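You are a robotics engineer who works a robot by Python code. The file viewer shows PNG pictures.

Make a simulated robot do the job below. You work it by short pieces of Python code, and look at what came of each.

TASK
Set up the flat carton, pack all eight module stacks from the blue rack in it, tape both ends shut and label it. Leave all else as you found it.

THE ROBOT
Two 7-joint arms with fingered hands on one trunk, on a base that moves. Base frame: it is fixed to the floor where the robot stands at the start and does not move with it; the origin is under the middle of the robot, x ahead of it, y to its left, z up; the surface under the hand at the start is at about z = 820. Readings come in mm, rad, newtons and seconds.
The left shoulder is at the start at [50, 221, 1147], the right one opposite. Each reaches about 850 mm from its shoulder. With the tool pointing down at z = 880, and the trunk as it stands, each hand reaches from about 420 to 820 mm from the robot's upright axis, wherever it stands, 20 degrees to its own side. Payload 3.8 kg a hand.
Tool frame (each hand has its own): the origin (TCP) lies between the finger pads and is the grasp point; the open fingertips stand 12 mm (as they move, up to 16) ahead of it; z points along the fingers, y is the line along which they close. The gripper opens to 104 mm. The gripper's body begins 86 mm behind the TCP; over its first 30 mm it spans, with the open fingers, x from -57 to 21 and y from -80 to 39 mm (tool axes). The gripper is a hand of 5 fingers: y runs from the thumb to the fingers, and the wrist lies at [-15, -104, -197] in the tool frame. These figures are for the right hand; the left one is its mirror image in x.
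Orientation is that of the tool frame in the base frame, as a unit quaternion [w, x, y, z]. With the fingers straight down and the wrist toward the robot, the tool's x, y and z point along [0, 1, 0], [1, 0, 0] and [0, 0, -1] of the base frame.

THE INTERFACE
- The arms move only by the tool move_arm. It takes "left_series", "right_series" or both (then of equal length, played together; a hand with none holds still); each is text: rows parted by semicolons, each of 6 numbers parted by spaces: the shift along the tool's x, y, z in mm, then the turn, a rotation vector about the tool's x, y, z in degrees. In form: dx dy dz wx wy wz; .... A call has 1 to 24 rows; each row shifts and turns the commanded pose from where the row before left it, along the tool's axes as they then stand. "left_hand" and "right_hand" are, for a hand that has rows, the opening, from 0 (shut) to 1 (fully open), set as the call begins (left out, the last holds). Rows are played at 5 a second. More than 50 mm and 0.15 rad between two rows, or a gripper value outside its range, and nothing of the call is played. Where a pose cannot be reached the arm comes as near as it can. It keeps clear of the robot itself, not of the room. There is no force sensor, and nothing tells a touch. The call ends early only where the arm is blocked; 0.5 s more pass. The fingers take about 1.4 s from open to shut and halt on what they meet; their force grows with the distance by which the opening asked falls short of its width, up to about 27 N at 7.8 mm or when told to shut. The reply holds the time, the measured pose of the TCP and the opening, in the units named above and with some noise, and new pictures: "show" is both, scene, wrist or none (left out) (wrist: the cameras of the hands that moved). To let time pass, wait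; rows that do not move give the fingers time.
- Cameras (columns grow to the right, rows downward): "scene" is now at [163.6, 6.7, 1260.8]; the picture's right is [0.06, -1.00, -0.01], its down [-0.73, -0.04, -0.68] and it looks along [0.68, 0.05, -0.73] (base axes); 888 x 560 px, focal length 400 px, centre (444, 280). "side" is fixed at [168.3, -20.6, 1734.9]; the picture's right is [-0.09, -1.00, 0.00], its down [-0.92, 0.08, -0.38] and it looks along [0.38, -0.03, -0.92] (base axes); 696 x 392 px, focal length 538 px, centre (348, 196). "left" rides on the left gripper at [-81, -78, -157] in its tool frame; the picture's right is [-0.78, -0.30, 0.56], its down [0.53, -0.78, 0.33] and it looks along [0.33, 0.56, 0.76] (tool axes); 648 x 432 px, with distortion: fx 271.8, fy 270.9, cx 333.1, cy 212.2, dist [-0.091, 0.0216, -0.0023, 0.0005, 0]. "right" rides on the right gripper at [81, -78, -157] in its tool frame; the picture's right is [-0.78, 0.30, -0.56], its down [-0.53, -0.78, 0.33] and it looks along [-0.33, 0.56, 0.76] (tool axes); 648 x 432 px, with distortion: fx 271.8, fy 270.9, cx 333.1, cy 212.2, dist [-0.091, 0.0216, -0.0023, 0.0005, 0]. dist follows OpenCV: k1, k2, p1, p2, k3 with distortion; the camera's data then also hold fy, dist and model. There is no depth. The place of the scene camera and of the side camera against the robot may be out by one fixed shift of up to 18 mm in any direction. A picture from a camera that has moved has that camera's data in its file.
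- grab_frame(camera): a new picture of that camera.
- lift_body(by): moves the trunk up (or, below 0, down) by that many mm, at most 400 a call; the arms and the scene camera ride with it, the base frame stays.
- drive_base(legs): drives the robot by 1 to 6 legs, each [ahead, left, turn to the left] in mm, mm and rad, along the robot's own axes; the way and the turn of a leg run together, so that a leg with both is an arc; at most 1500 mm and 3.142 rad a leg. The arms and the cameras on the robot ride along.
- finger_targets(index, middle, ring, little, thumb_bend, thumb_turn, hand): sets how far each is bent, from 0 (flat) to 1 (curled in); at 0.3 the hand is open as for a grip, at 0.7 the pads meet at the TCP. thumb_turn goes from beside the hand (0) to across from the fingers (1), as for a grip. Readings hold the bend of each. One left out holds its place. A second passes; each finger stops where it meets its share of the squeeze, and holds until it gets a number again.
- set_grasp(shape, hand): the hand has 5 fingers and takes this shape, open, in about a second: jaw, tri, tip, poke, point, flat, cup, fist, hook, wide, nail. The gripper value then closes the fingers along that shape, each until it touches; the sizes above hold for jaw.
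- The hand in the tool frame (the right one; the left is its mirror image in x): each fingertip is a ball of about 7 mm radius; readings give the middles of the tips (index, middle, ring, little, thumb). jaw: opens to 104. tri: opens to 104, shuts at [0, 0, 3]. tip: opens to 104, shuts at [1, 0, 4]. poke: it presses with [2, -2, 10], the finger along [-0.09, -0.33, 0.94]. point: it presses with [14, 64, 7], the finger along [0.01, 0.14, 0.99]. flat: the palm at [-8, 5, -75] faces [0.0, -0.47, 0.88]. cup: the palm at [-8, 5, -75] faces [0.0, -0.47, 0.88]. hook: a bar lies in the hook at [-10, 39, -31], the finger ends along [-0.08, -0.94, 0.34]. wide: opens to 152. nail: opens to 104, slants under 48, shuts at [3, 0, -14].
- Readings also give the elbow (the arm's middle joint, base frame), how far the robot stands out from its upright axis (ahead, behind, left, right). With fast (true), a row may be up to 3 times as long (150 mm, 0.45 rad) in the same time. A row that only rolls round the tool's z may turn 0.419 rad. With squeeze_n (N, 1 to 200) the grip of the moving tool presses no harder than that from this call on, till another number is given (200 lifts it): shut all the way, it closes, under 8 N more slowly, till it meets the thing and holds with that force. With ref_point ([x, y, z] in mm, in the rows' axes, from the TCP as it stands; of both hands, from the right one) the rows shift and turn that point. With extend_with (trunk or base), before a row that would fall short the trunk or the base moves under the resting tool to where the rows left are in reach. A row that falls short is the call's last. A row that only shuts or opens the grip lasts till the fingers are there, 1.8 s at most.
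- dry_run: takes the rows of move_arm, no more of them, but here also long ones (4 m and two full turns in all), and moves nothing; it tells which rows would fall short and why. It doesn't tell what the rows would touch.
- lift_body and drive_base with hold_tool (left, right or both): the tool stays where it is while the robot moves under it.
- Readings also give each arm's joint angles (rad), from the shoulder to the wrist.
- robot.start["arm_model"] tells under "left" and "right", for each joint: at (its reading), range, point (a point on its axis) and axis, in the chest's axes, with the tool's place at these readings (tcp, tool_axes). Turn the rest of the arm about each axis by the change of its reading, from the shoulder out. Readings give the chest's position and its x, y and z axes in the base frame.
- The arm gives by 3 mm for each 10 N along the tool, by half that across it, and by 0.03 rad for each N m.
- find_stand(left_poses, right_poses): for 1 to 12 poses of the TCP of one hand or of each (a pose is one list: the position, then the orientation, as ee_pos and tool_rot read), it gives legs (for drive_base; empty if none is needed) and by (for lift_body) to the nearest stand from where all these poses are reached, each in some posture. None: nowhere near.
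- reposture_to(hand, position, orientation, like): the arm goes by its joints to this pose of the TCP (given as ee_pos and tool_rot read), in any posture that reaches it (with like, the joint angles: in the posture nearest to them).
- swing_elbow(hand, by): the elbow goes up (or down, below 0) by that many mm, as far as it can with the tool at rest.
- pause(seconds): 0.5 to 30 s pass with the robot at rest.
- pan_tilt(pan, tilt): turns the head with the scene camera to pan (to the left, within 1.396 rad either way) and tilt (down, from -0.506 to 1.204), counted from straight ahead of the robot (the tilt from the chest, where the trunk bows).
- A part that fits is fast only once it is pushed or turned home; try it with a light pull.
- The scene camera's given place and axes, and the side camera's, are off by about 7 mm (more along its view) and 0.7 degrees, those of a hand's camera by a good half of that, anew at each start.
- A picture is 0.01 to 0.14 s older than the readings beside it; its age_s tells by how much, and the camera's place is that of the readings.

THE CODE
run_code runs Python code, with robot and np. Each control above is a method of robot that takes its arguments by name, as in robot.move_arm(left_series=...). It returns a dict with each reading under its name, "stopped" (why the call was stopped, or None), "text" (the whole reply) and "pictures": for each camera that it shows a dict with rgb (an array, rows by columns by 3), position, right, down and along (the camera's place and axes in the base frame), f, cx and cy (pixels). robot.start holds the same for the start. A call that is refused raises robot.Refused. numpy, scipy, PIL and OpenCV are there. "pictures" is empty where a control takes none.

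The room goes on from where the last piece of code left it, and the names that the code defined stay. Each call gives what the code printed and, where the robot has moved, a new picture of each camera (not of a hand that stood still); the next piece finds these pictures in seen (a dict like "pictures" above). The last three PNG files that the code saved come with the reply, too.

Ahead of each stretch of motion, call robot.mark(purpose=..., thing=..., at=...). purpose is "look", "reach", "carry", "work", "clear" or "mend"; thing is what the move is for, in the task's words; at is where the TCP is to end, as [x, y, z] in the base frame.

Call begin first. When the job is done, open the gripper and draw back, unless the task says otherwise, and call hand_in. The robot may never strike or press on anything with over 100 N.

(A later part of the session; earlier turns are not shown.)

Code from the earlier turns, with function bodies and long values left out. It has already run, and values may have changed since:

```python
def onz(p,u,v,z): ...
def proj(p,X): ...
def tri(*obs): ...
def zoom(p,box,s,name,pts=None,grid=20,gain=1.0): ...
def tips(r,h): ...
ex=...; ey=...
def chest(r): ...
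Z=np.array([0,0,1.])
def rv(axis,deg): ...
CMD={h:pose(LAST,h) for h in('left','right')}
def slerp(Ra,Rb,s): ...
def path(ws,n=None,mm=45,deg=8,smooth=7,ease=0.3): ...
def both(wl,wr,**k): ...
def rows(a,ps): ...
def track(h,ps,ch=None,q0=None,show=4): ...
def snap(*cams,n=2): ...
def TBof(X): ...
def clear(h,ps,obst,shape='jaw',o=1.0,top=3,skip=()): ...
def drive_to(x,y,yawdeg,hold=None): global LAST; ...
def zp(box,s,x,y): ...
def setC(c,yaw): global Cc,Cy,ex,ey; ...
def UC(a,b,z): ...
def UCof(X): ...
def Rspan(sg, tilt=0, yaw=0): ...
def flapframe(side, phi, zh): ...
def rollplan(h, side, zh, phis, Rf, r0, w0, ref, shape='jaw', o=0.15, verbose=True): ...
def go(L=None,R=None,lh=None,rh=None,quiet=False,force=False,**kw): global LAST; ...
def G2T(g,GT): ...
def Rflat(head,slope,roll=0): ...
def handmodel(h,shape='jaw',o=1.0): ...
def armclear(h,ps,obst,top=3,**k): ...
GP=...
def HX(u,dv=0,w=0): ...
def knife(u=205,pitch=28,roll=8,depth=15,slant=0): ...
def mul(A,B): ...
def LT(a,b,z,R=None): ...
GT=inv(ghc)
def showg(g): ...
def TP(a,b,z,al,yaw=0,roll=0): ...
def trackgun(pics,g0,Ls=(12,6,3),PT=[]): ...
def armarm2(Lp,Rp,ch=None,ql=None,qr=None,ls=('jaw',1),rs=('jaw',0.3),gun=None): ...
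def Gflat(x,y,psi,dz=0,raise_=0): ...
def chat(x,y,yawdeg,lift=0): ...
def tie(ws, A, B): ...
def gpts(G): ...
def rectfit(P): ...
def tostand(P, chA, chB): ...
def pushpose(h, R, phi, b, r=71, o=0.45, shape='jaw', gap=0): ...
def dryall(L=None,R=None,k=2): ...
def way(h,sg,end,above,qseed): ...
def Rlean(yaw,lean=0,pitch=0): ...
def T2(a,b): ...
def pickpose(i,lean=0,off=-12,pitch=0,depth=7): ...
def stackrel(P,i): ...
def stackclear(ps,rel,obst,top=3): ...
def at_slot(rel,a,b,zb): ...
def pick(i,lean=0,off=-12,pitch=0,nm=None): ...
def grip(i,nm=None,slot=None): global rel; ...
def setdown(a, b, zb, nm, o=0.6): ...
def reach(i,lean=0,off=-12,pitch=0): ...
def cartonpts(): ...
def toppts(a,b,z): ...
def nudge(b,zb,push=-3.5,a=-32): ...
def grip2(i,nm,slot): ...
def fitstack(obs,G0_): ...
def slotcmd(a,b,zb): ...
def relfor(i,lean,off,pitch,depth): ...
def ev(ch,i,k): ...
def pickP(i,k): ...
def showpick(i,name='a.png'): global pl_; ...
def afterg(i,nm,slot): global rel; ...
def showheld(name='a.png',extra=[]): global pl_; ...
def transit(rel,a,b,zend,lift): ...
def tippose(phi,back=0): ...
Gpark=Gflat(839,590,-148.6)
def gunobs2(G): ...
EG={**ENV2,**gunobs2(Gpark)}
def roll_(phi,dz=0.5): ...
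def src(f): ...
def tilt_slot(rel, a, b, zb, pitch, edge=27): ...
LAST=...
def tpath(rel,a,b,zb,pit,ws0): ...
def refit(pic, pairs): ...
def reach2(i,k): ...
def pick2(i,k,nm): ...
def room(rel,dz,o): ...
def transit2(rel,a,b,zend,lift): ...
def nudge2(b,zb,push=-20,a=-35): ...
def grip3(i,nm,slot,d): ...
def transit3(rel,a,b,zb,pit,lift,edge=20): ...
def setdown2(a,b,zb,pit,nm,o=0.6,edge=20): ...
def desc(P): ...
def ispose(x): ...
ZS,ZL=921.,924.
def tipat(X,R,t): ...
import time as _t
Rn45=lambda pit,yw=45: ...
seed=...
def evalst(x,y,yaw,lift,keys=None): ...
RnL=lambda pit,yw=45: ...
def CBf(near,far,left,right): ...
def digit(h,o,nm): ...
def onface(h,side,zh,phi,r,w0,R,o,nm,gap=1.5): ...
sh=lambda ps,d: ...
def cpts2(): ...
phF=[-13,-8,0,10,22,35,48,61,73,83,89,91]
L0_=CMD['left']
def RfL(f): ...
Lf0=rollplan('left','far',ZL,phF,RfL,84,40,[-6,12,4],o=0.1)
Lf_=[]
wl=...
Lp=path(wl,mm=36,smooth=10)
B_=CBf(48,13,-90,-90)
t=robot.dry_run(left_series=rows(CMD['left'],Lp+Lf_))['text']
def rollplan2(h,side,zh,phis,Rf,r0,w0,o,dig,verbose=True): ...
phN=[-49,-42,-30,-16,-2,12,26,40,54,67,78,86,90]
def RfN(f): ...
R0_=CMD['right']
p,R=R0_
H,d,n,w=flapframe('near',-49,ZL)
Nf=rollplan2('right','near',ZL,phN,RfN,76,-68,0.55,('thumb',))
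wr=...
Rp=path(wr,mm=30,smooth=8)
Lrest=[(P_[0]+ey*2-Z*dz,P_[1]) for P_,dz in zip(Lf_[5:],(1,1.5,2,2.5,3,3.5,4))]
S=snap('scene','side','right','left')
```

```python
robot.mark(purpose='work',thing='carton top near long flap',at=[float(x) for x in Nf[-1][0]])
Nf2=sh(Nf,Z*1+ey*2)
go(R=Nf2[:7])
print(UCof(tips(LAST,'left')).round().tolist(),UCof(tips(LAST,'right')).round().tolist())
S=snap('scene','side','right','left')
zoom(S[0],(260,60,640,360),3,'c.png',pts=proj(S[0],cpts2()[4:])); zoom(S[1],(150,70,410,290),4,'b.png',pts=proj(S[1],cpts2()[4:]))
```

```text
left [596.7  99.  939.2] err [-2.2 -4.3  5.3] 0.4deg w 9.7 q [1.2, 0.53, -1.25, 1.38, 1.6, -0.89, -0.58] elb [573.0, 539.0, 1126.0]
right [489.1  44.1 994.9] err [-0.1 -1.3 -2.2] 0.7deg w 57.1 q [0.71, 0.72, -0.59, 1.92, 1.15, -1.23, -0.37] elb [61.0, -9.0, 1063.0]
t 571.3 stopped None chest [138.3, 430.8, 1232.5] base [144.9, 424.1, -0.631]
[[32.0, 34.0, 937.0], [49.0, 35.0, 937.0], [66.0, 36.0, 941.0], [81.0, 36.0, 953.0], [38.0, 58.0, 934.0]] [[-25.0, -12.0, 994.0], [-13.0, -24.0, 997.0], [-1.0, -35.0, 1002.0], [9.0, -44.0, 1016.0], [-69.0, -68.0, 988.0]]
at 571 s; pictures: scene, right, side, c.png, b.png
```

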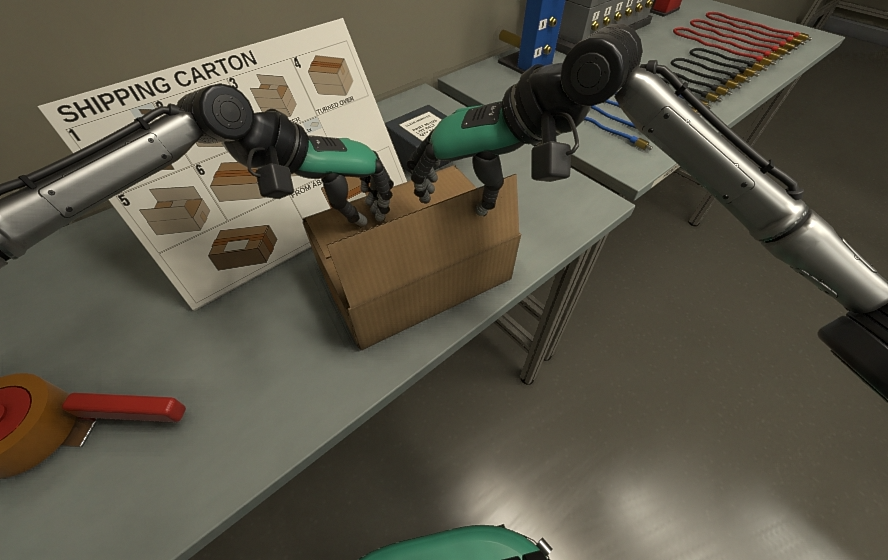

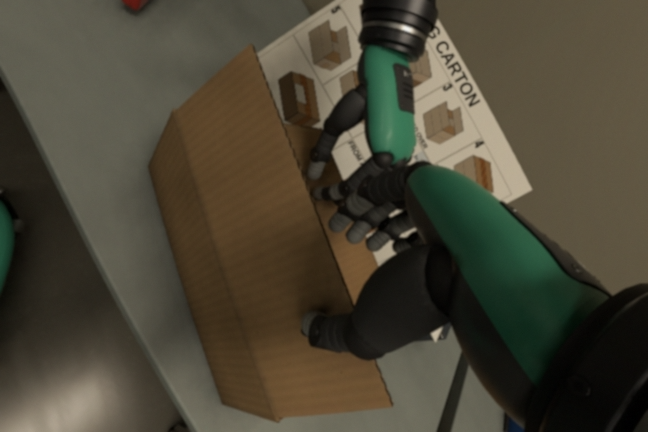

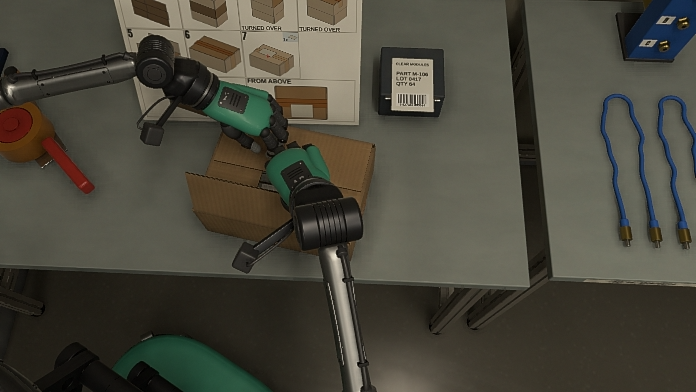

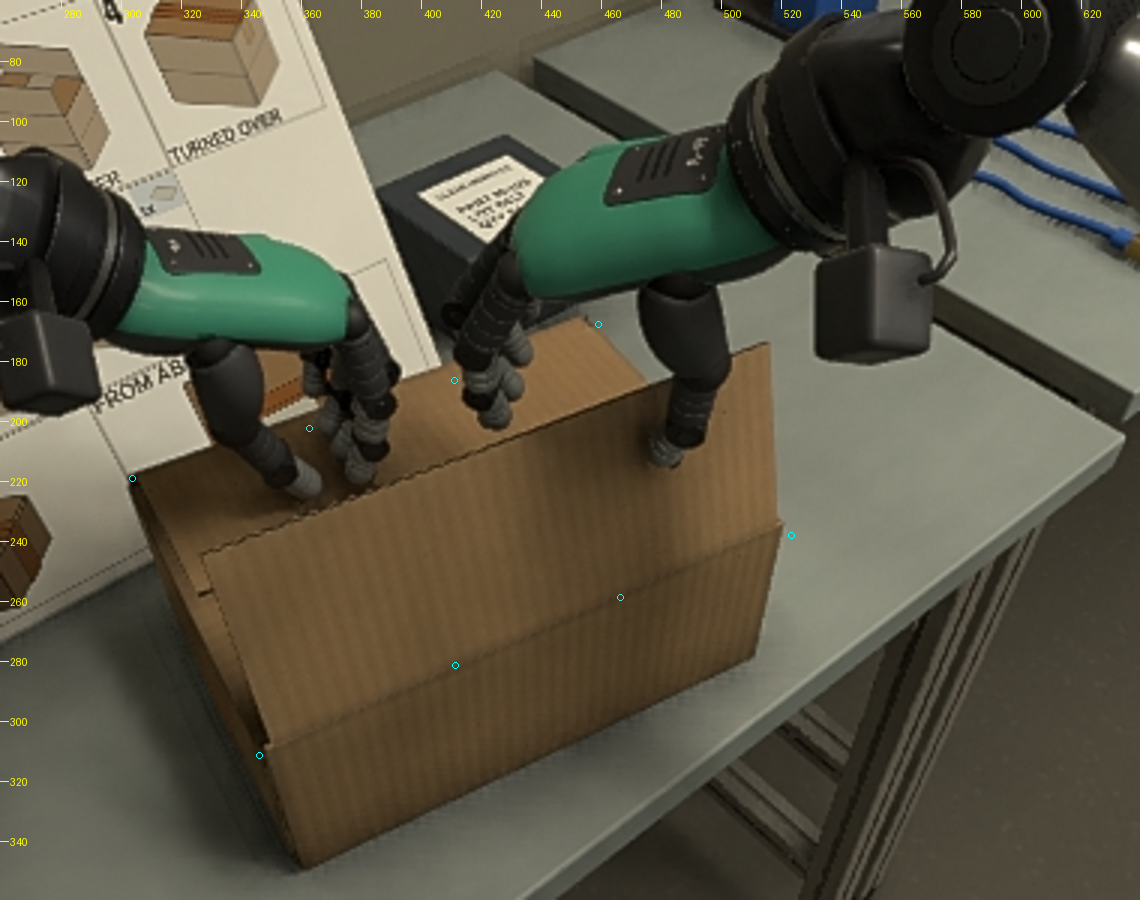

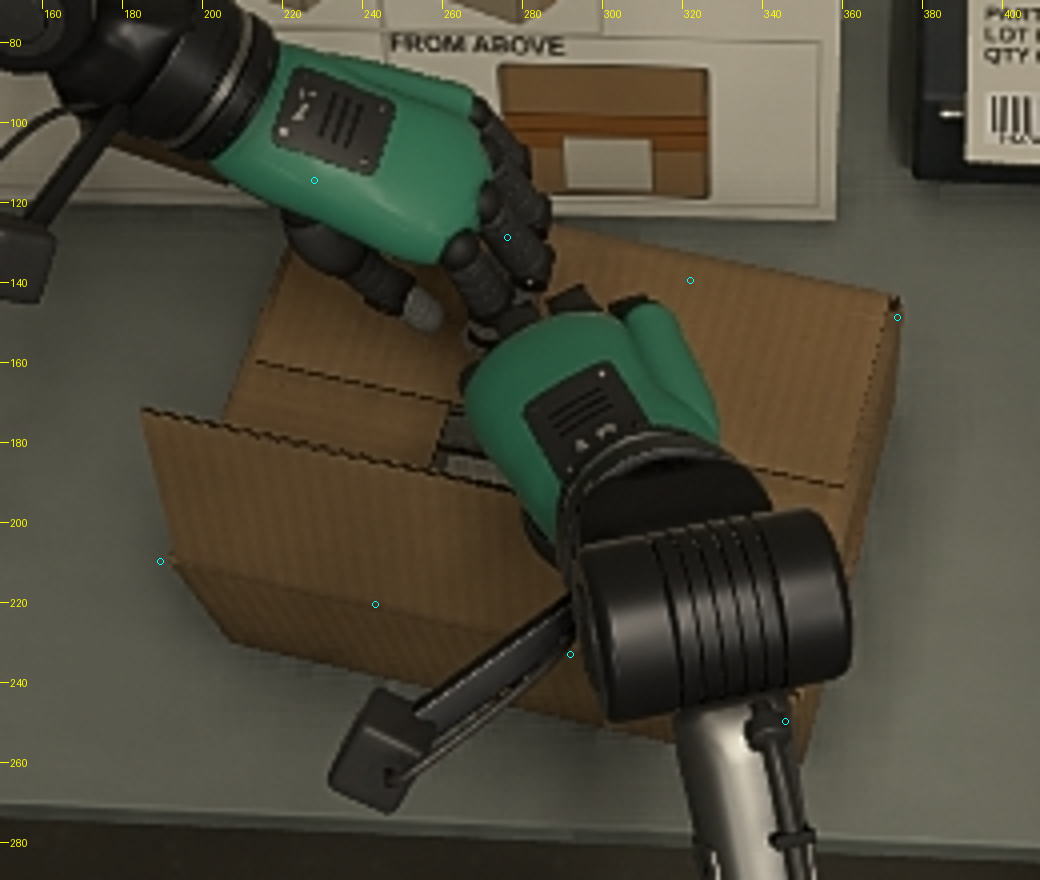

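```python
rest=[(P_[0]+ex*da_+ey*1-Z*dz,P_[1]) for P_,da_,dz in zip(Nf[7:],(3,6,7,7,7,7),(-1,-1,0,0,1,2.5))]
go(R=rest+[rest[-1]])
print(UCof(tips(LAST,'left')).round().tolist(),UCof(tips(LAST,'right')).round().tolist())
S=snap('scene','side','right','left',n=2)
zoom(S[0],(260,100,600,380),3.5,'c.png',pts=proj(S[0],cpts2()[8:])); zoom(S[1],(170,100,400,290),5,'b.png',pts=proj(S[1],cpts2()[8:]))
```

```text
left [596.   99.  938.3] err [-2.9 -4.3  4.4] 0.4deg w 11.2 q [1.2, 0.53, -1.25, 1.37, 1.6, -0.89, -0.59] elb [570.0, 536.0, 1125.0]
right [532.5  26.  937. ] err [-1.1 -1.3  3.1] 0.4deg w 56.2 q [0.84, 0.52, -0.7, 1.54, 1.12, -1.27, -0.42] elb [125.0, 6.0, 1057.0]
t 572.9 stopped None chest [136.9, 430.9, 1233.3] base [144.8, 424.1, -0.631]
[[32.0, 34.0, 936.0], [49.0, 35.0, 936.0], [65.0, 35.0, 940.0], [81.0, 36.0, 952.0], [35.0, 59.0, 933.0]] [[23.0, -15.0, 933.0], [35.0, -28.0, 933.0], [47.0, -40.0, 937.0], [59.0, -49.0, 949.0], [-26.0, -68.0, 935.0]]
at 573 s; pictures: scene, right, side, c.png, b.png
```

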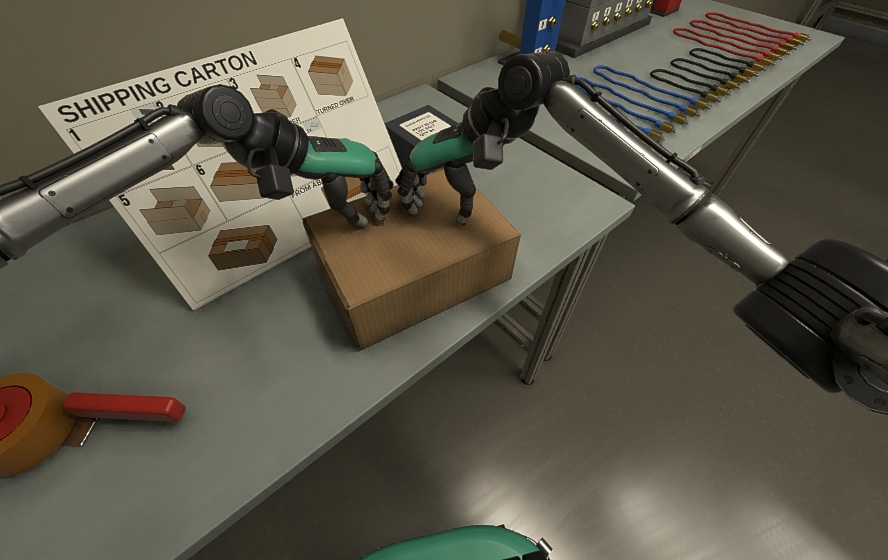

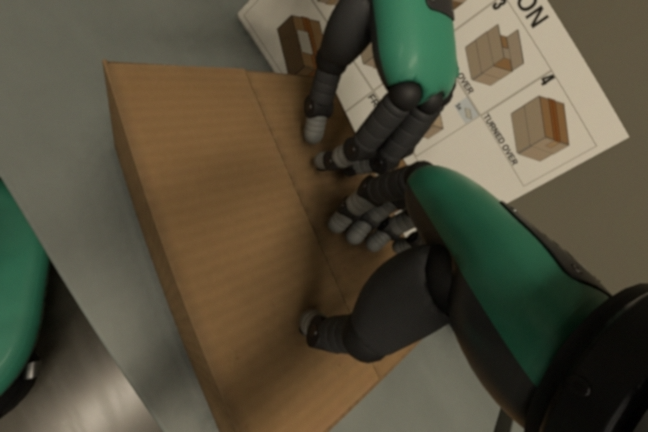

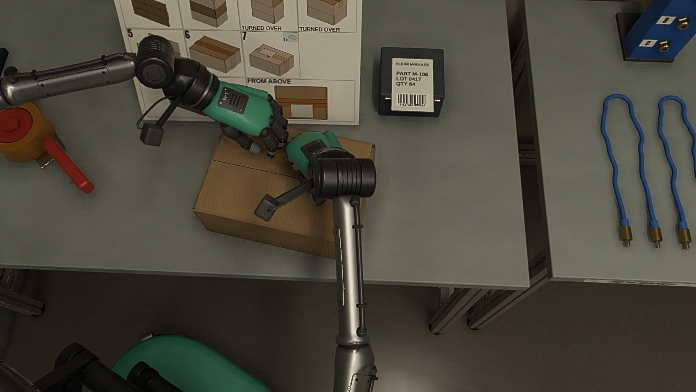

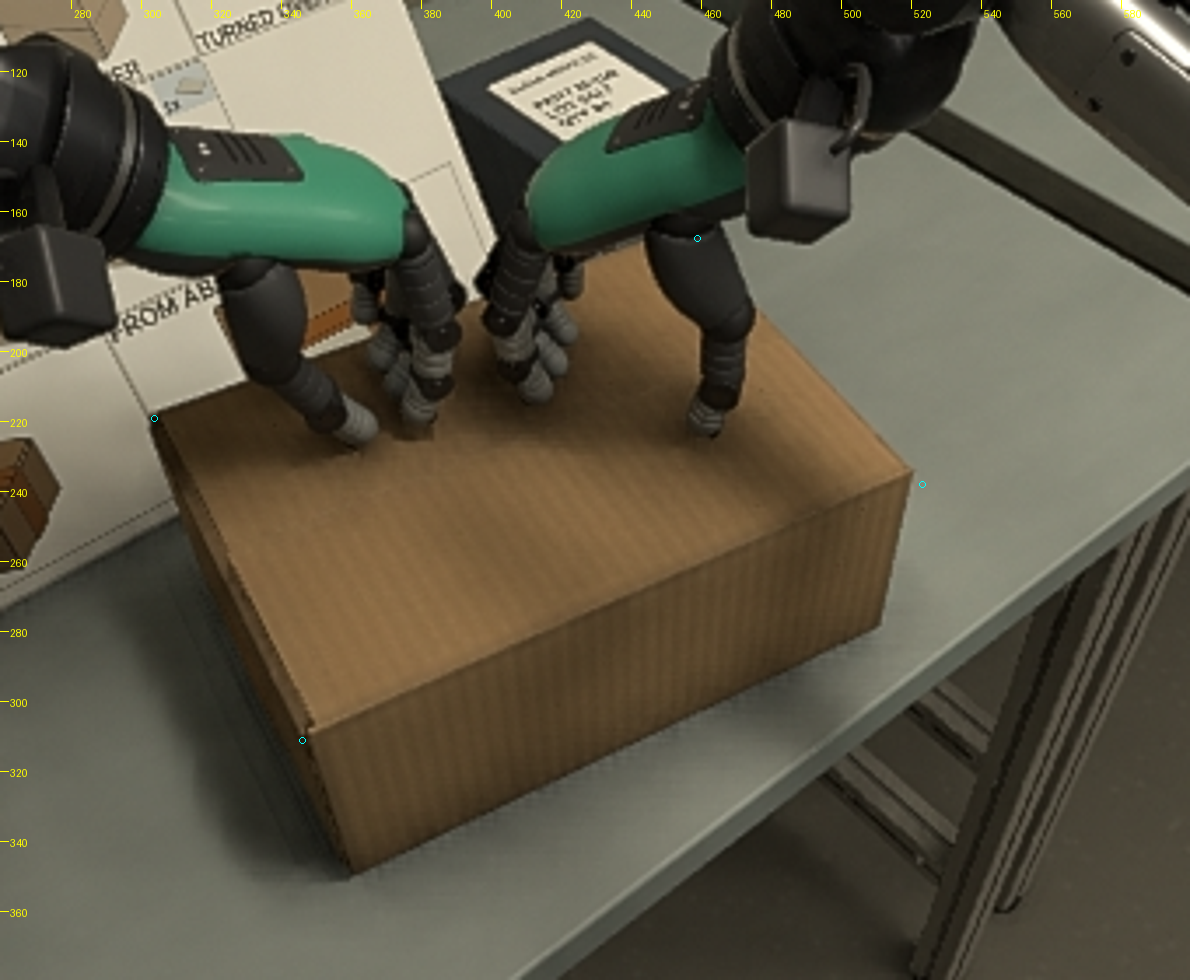

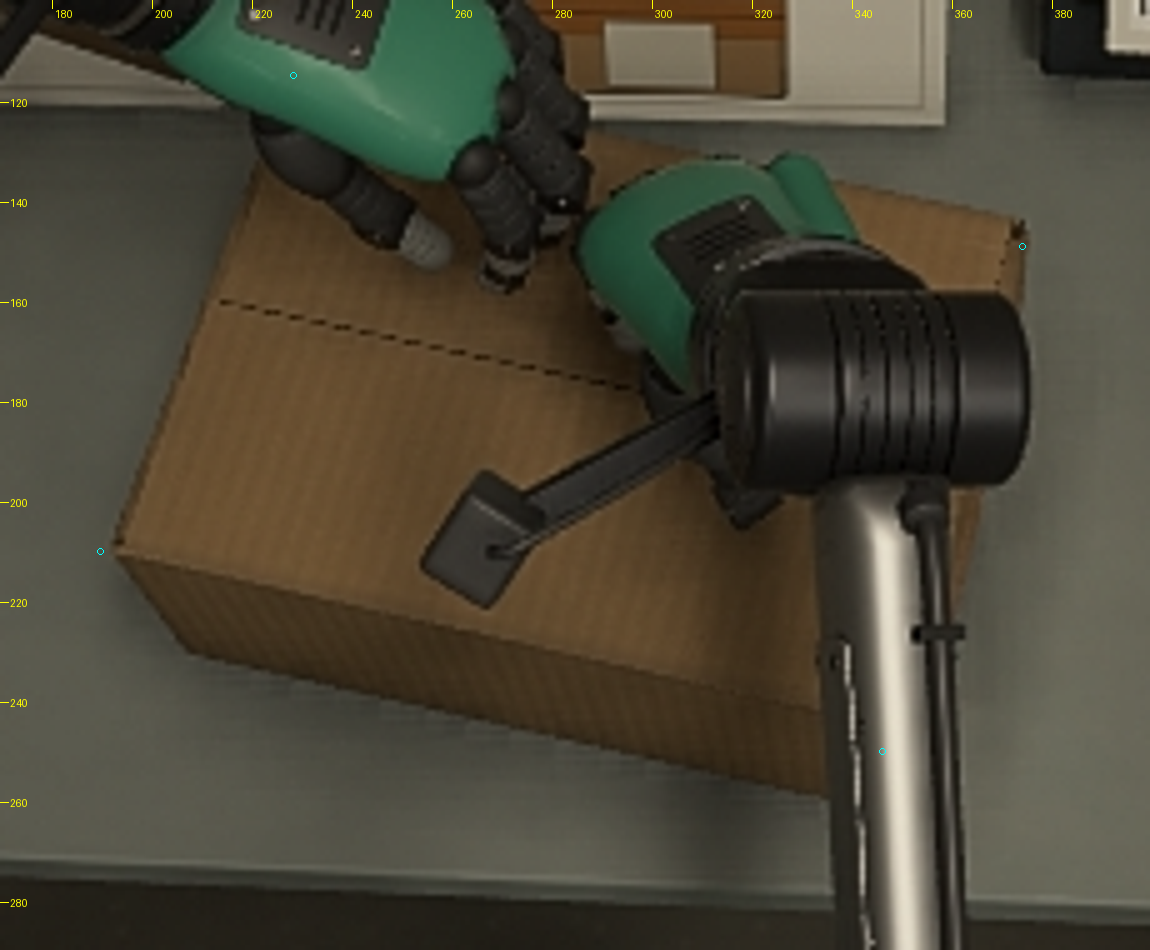

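```python
bs=(260,100,600,380); bd=(170,100,400,290)
M={}
for nm,o in dict(NL=[(S[0],*zp(bs,3.5,310,735)),(S[1],*zp(bd,5,113,553)),(S[2],104,61)],seamL=[(S[0],*zp(bs,3.5,227,562)),(S[1],*zp(bd,5,218,300)),(S[2],247,70)],NR=[(S[0],*zp(bs,3.5,912,470))],FL=[(S[0],*zp(bs,3.5,152,415))],FR=[(S[1],*zp(bd,5,1026,222))],footNL=[(S[0],*zp(bs,3.5,355,875)),(S[1],*zp(bd,5,190,655))]).items():
    if len(o)>1: X,e=tri(*o)
    else: X,e=onz(*o[0],924),0
    M[nm]=X; print(nm,X.round(1),UCof(X).round(1),e)
print(UCof(onz(S[2],378,377,926)),UCof(onz(S[2],247,70,926)),UCof(onz(S[1],*zp(bd,5,218,300),926)),UCof(onz(S[1],*zp(bd,5,635,388),926)))
c,y=rectfit(np.array([M['FL'],M['FR'],M['NR'],M['NL']]))
```

```text
NL [503.6 217.9 921.1] [-90.  127.8 921.1] [0.4, 0.8, 0.5]
seamL [593.2 186.4 920.6] [  5.  128.1 920.6] [1.7, 1.4, 2.6]
NR [422.6 -28.3 924. ] [ -83.8 -131.4  924. ] 0
FL [677.7 159.7 924. ] [ 93.6 131.3 924. ] 0
FR [597.2 -89.  924. ] [ 101. -130.  924.] 0
footNL [503.6 218.1 819.4] [-90.1 128.  819.4] [1.0, 1.0]
[   9.8 -127.2  926. ] [  4.4 125.4 926. ] [  2.  124.6 926. ] [  6.8 -20.  926. ]
centre [550.3  65.1 923.3] yaw -18.07683529396681 -18.819986627966678 size 260.3131154519508 184.20593209531285
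at 573 s; pictures: none, as the robot has not moved
```

```python
setC([550.0,64.3],-18.2)
Gorig=Gflat(636,547.5,-90)
def keysets():
    KR={'gun':G2T(Gpark,knife(206,37,2,10)),'gunup':(G2T(Gpark,knife(206,37,2,10))[0]+Z*130,G2T(Gpark,knife(206,37,2,10))[1]),
    't0':TP(0,-143,868,151),'t1':TP(0,-138,934,110),'t2':TP(0,-110,937,75),'t3':TP(0,40,937,60),'t4':TP(0,135,937,38),'t5':TP(0,143,870,26),'t6':TP(0,143,870,62),'back':mul(Gflat(636,547.5,-90,0,4),GT)}
    KL={'p0':LT(-13,60,1030,Rflat(-45,4,4)),'p1':LT(49,60,931,Rflat(-45,4,4)),'p2':LT(-54,45,926,Rflat(-25,8,2))}
    return KR,KL
KR,KL=keysets(); seed['back']=[1,0.1,-1.2,1.2,0.5,-1.5,1.0]
print({k:v[0].round().tolist() for k,v in KR.items()})
t0=_t.time(); res=[]
for x in (50,85,120):
  for y in (280,320,360,400):
    for yaw in (-8,0,8,16):
      for lift in (-70,0):
        o=evalst(x,y,yaw,lift); res.append((min(o.values()),x,y,yaw,lift,o))
res.sort(key=lambda r:-r[0])
for r_ in res[:14]: print([float(v) for v in r_[:5]],sorted([(float(v),k) for k,v in r_[5].items()])[:6],round(TBof(np.array([r_[1],r_[2],0]))[0][0]))
print(_t.time()-t0)
```

```text
{'gun': [666.0, 489.0, 842.0], 'gunup': [666.0, 489.0, 972.0], 't0': [456.0, -250.0, 959.0], 't1': [490.0, -145.0, 1124.0], 't2': [538.0, -1.0, 1138.0], 't3': [600.0, 189.0, 1120.0], 't4': [649.0, 338.0, 1071.0], 't5': [659.0, 369.0, 969.0], 't6': [630.0, 281.0, 1056.0], 'back': [626.0, 342.0, 856.0]}
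[0.19, 50.0, 400.0, 8.0, 0.0] [(0.19, 't5'), (0.28, 'p1'), (0.3, 't2'), (0.3, 't4'), (0.38, 'p2'), (0.42, 't3')] -396
[0.16, 50.0, 360.0, 16.0, 0.0] [(0.16, 't2'), (0.19, 't5'), (0.22, 'p1'), (0.27, 't4'), (0.35, 't3'), (0.36, 'gunup')] -391
[0.12, 50.0, 400.0, 8.0, -70.0] [(0.12, 't5'), (0.28, 't4'), (0.34, 'p1'), (0.36, 'gunup'), (0.38, 'p2'), (0.38, 't2')] -396
[0.11, 85.0, 400.0, 0.0, -70.0] [(0.11, 't5'), (0.27, 't4'), (0.35, 'gunup'), (0.36, 't2'), (0.42, 't3'), (0.44, 'gun')] -362
[0.1, 85.0, 360.0, 8.0, 0.0] [(0.1, 't5'), (0.13, 't2'), (0.26, 't4'), (0.35, 'gunup'), (0.39, 't3'), (0.41, 'gun')] -357
[0.1, 85.0, 400.0, 8.0, 0.0] [(0.1, 't5'), (0.18, 't2'), (0.28, 't4'), (0.34, 'gunup'), (0.36, 'p1'), (0.38, 't3')] -362
[0.09, 120.0, 400.0, 0.0, 0.0] [(0.09, 't5'), (0.15, 't2'), (0.28, 't4'), (0.33, 'gunup'), (0.41, 't3'), (0.42, 'gun')] -327
[0.07, 50.0, 320.0, 16.0, -70.0] [(0.07, 't5'), (0.21, 't4'), (0.22, 't2'), (0.3, 'gunup'), (0.32, 't3'), (0.4, 'p1')] -386
[0.06, 50.0, 400.0, 16.0, 0.0] [(0.06, 'p1'), (0.12, 't5'), (0.21, 't2'), (0.27, 'p2'), (0.28, 't4'), (0.34, 't3')] -396
[0.05, 50.0, 360.0, 16.0, -70.0] [(0.05, 't5'), (0.24, 't4'), (0.26, 't2'), (0.28, 'p1'), (0.29, 'gunup'), (0.3, 't3')] -391
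[0.05, 85.0, 360.0, 8.0, -70.0] [(0.05, 't5'), (0.23, 't2'), (0.24, 't4'), (0.28, 'gunup'), (0.36, 't3'), (0.44, 't6')] -357
[0.05, 85.0, 360.0, 16.0, 0.0] [(0.05, 't2'), (0.05, 't5'), (0.25, 't4'), (0.27, 'gunup'), (0.31, 't3'), (0.32, 'p1')] -357
[0.04, 85.0, 400.0, 0.0, 0.0] [(0.04, 't5'), (0.27, 't2'), (0.29, 't4'), (0.39, 'gun'), (0.42, 'gunup'), (0.45, 't3')] -362
[0.03, 120.0, 360.0, 0.0, -70.0] [(0.03, 't5'), (0.21, 't2'), (0.23, 't4'), (0.27, 'gunup'), (0.35, 'gun'), (0.4, 't3')] -322
23.586615324020386
at 573 s; pictures: none, as the robot has not moved
```

```python
ST3=(55,390,10); chN=chat(*ST3); ch=chest(LAST)
Lpk=(np.array([470,590,1062.]),Rflat(-38,12,4)); Lpk0=tostand(Lpk,chN,ch)
Pk=G2T(Gpark,knife(206,37,2,10))
pl,Rl_=CMD['left']; pr,Rr_=CMD['right']
Rup=(pr+Z*125+np.array([-5,10,0]),rv(Z,-45)@Rr_); RupN=tostand(Rup,ch,chN)
print(desc(Lpk0),desc(RupN),desc(Pk))
wl=[CMD['left'],(pl+Z*50+ex*6,Rl_),(pl+Z*105+ex*12+ey*25,slerp(Rl_,Lpk0[1],.3)),Lpk0]
wr=[CMD['right'],(pr+Z*50-ex*3,Rr_),(pr+Z*100-ex*3,slerp(Rr_,Rup[1],.3)),Rup]
Lp,Rp=both(wl,wr,mm=30,deg=7.5,smooth=8); print(len(Lp))
B_=CBf(-25,-25,-90,-90); clear('left',Lp[3:],{**B_,**EG},'jaw',0.1); clear('right',Rp[4:],{**B_,**EG},'jaw',0.55); armarm2(Lp,Rp,ls=('jaw',0.1),rs=('jaw',0.55))
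print(track('left',Lp,show=0),track('right',Rp,show=0))
# sweep of the drive
for f in np.linspace(0,1,6):
    c_=chat(144.8+(55-144.8)*f,424.1+(390-424.1)*f,-36.1+46.1*f); a_=tostand(Lpk0,ch,c_); b_=tostand(Rup,ch,c_); print(f,end=' '); clear('left',[a_],{**B_,**EG},'flat',1,1); clear('right',[b_],{**B_,**EG},'jaw',0.55,1)
```

```text
p=[577.0, 263.0, 1062.0] y=[-0.24, -0.93, 0.28] z=[0.0, -0.28, -0.96] p=[600.0, 399.0, 1059.0] y=[0.92, 0.4, 0.0] z=[-0.0, -0.0, -1.0] p=[666.0, 489.0, 842.0] y=[0.63, -0.78, 0.03] z=[0.49, 0.36, -0.8]
10
left clear: [((9, 'thumb', 0), 'farF'), ((56, 'idx', 4), 'nearF'), ((91, 'thumb', 0), 'leftF')]
right clear: [((21, 'thumb', 0), 'nearF'), ((26, 'ring', 0), 'farF'), ((102, 'mid', 0), 'rightF')]
arm-arm (17, 'mid', 'mid', 0)
(array([ 1.1,  1.2, -1. ,  2.1,  1.8, -0.8, -0.5]), np.float64(0.000879798978088827), np.float64(0.4106952730473088)) (array([ 1. ,  0.5, -0.8,  1.8,  0.7, -1.6,  0.6]), np.float64(0.0018071793664143), np.float64(0.41747518366792424))
0.0 left clear: [((97, 'idx', 0), 'nearF')]
right clear: [((41, 'thumb', 0), 'nearF')]
0.2 left clear: [((106, 'idx', 0), 'nearF')]
right clear: [((42, 'mid', 0), 'farF')]
0.4 left clear: [((142, 'mid', 0), 'nearF')]
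right clear: [((41, 'mid', 0), 'farF')]
0.6000000000000001 left clear: [((194, 'mid', 0), 'nearF')]
right clear: [((61, 'thumb', 0), 'nearF')]
0.8 left clear: [((239, 'mid', 0), 'gunH')]
right clear: [((115, 'thumb', 0), 'nearF')]
1.0 left clear: [((254, 'lit', 0), 'gunR')]
right clear: [((182, 'thumb', 0), 'nearF')]
at 573 s; pictures: none, as the robot has not moved
```

```python
robot.mark(purpose='clear',thing='carton top flaps',at=[float(x) for x in Rup[0]])
go(L=Lp,R=Rp)
S=snap('scene','side',n=2)
zoom(S[0],(260,100,600,380),3.5,'c.png',pts=proj(S[0],cpts2()[8:])); zoom(S[1],(170,90,400,290),5,'b.png',pts=proj(S[1],cpts2()[8:]))
```

```text
left [ 573.9  258.9 1063.2] err [-2.6 -4.4  1.2] 0.2deg w 9.1 q [1.15, 1.22, -1.05, 2.11, 1.76, -0.82, -0.46] elb [550.0, 728.0, 1184.0]
right [ 528.    36.3 1056.7] err [-0.6 -1.  -2.2] 0.3deg w 57.5 q [0.98, 0.49, -0.71, 1.85, 0.68, -1.63, 0.58] elb [150.0, -5.0, 1087.0]
t 575.5 stopped None chest [138.3, 429.0, 1233.6] base [144.8, 424.1, -0.631]
at 575 s; pictures: scene, right, left, side, c.png, b.png
```

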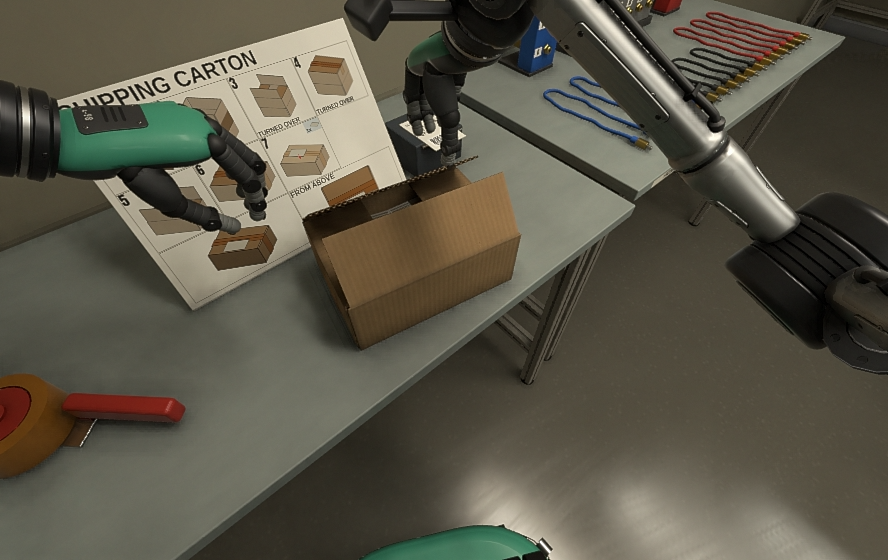

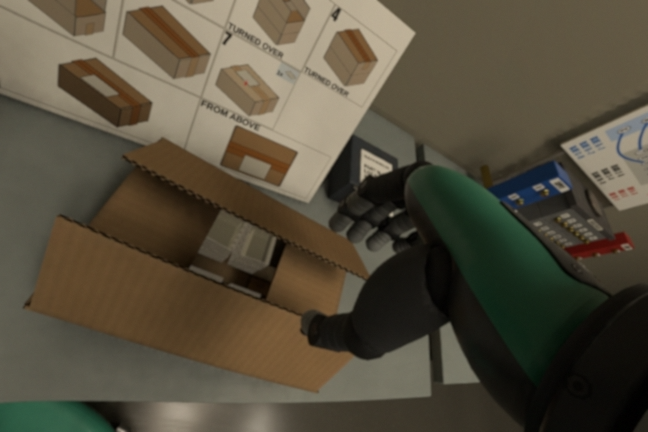

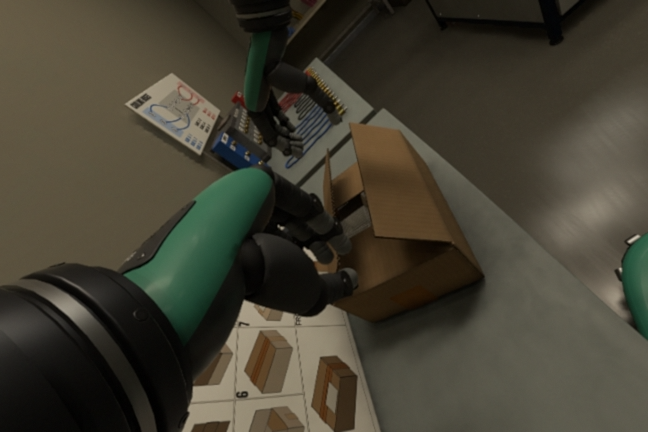

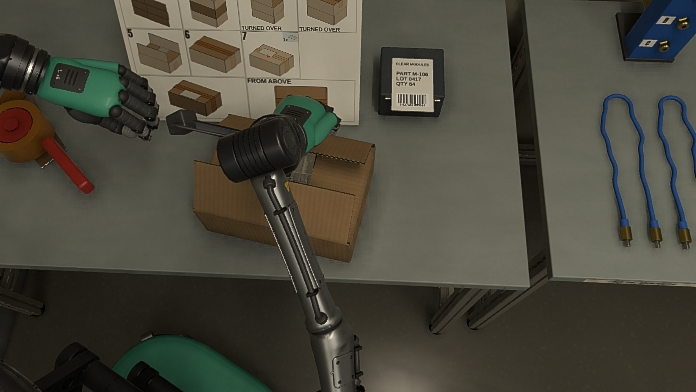

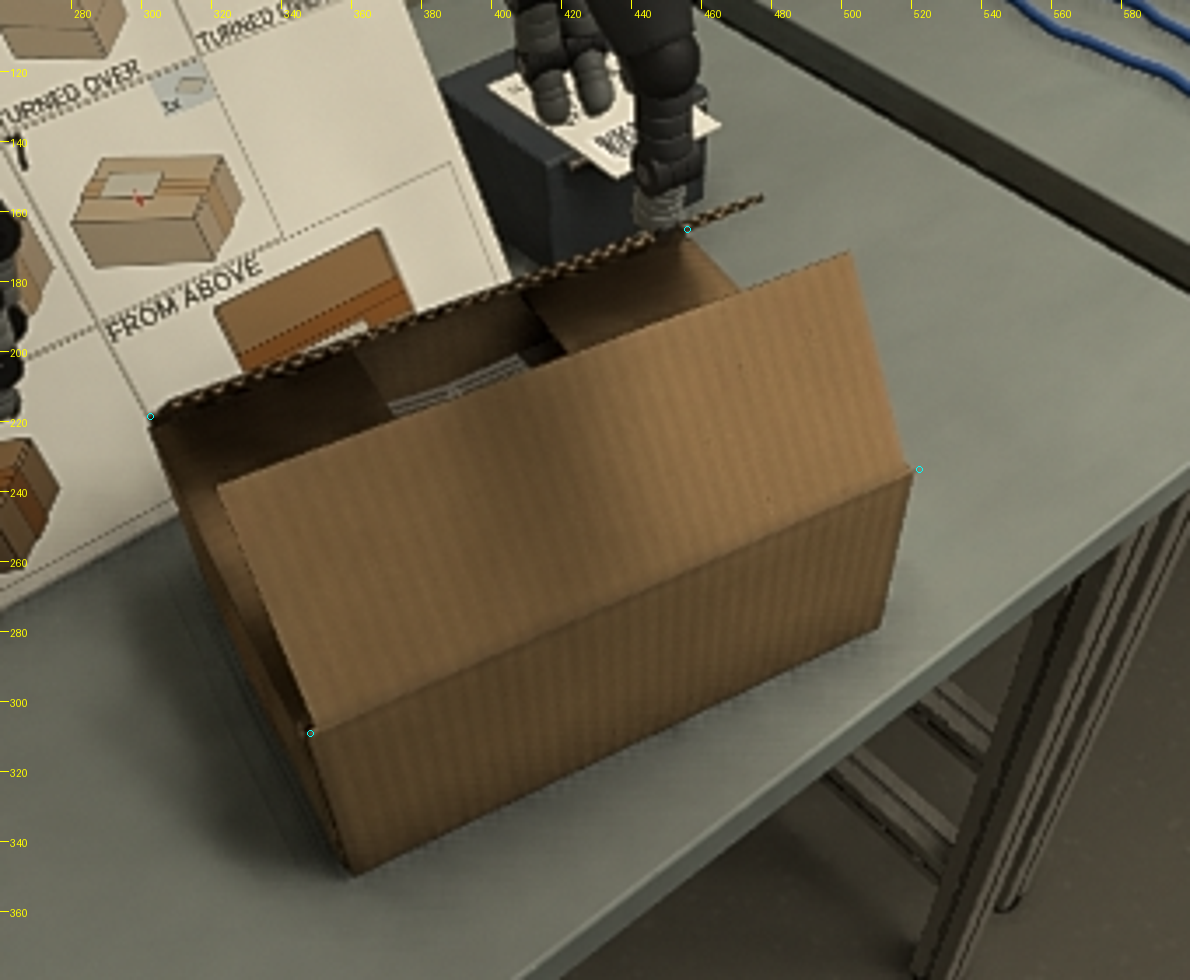

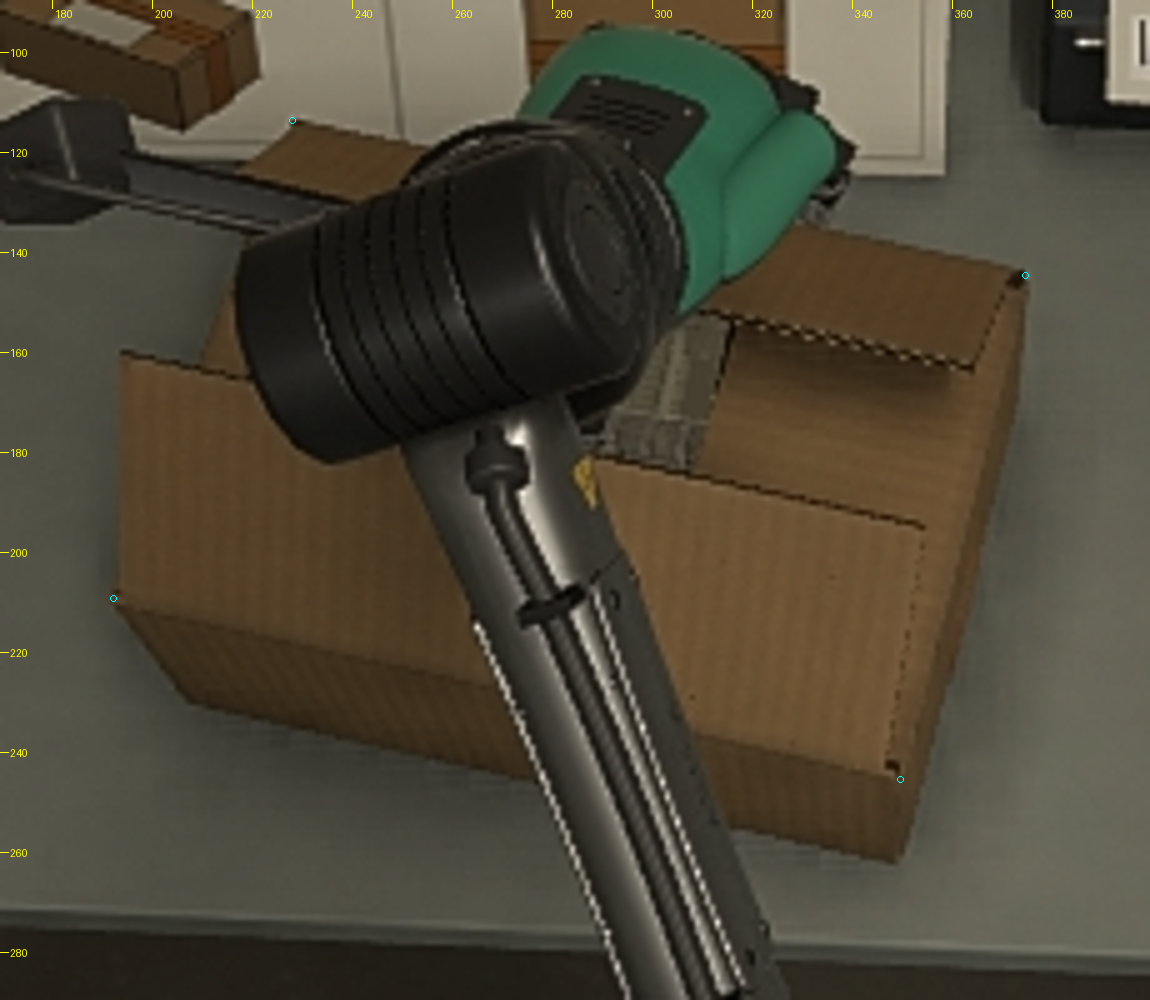

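```python
robot.mark(purpose='reach',thing='tape gun',at=[float(x) for x in RupN[0]])
r=drive_to(*ST3)
S=snap('scene','side','right','left',n=2)
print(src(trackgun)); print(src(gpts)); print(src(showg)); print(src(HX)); print(GP)
g=trackgun([S[0],S[1],S[2]],Gpark); print(g[0],g[1].round(3).tolist())
zoom(S[0],(200,120,500,380),4,'a.png',pts=proj(S[0],gpts(g)),gain=1.4); zoom(S[2],(0,0,648,432),2,'b.png',pts=proj(S[2],gpts(g)),gain=1.6)
```

```text
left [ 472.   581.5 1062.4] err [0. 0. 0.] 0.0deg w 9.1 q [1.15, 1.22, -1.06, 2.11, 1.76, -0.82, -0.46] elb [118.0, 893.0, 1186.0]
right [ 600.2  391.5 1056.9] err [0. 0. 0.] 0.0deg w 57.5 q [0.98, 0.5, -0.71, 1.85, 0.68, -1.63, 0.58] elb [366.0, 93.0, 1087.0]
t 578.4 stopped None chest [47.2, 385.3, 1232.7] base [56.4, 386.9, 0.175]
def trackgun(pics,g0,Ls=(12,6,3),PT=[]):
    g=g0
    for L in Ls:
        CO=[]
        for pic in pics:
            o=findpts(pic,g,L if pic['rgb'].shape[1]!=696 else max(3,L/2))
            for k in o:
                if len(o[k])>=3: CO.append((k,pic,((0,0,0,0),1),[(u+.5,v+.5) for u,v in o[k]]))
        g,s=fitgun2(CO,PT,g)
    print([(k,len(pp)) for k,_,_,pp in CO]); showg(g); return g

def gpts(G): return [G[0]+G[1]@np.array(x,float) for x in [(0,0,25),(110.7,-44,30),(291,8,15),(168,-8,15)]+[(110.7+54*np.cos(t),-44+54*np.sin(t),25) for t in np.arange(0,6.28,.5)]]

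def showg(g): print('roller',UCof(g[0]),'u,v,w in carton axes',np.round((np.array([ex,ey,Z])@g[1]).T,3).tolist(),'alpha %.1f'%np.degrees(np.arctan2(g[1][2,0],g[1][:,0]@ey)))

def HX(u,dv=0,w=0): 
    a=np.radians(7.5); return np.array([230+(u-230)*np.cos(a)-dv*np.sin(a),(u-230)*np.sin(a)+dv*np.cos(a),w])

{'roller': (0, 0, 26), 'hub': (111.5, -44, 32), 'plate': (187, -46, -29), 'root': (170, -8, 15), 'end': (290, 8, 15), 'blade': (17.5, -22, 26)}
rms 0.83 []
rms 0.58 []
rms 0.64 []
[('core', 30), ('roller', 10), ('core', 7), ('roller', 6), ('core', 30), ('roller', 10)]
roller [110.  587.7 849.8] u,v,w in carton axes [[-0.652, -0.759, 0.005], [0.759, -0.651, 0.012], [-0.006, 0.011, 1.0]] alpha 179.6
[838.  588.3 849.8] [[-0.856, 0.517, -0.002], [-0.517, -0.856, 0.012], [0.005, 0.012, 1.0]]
at 578 s; pictures: scene, right, left, side, a.png, b.png
```

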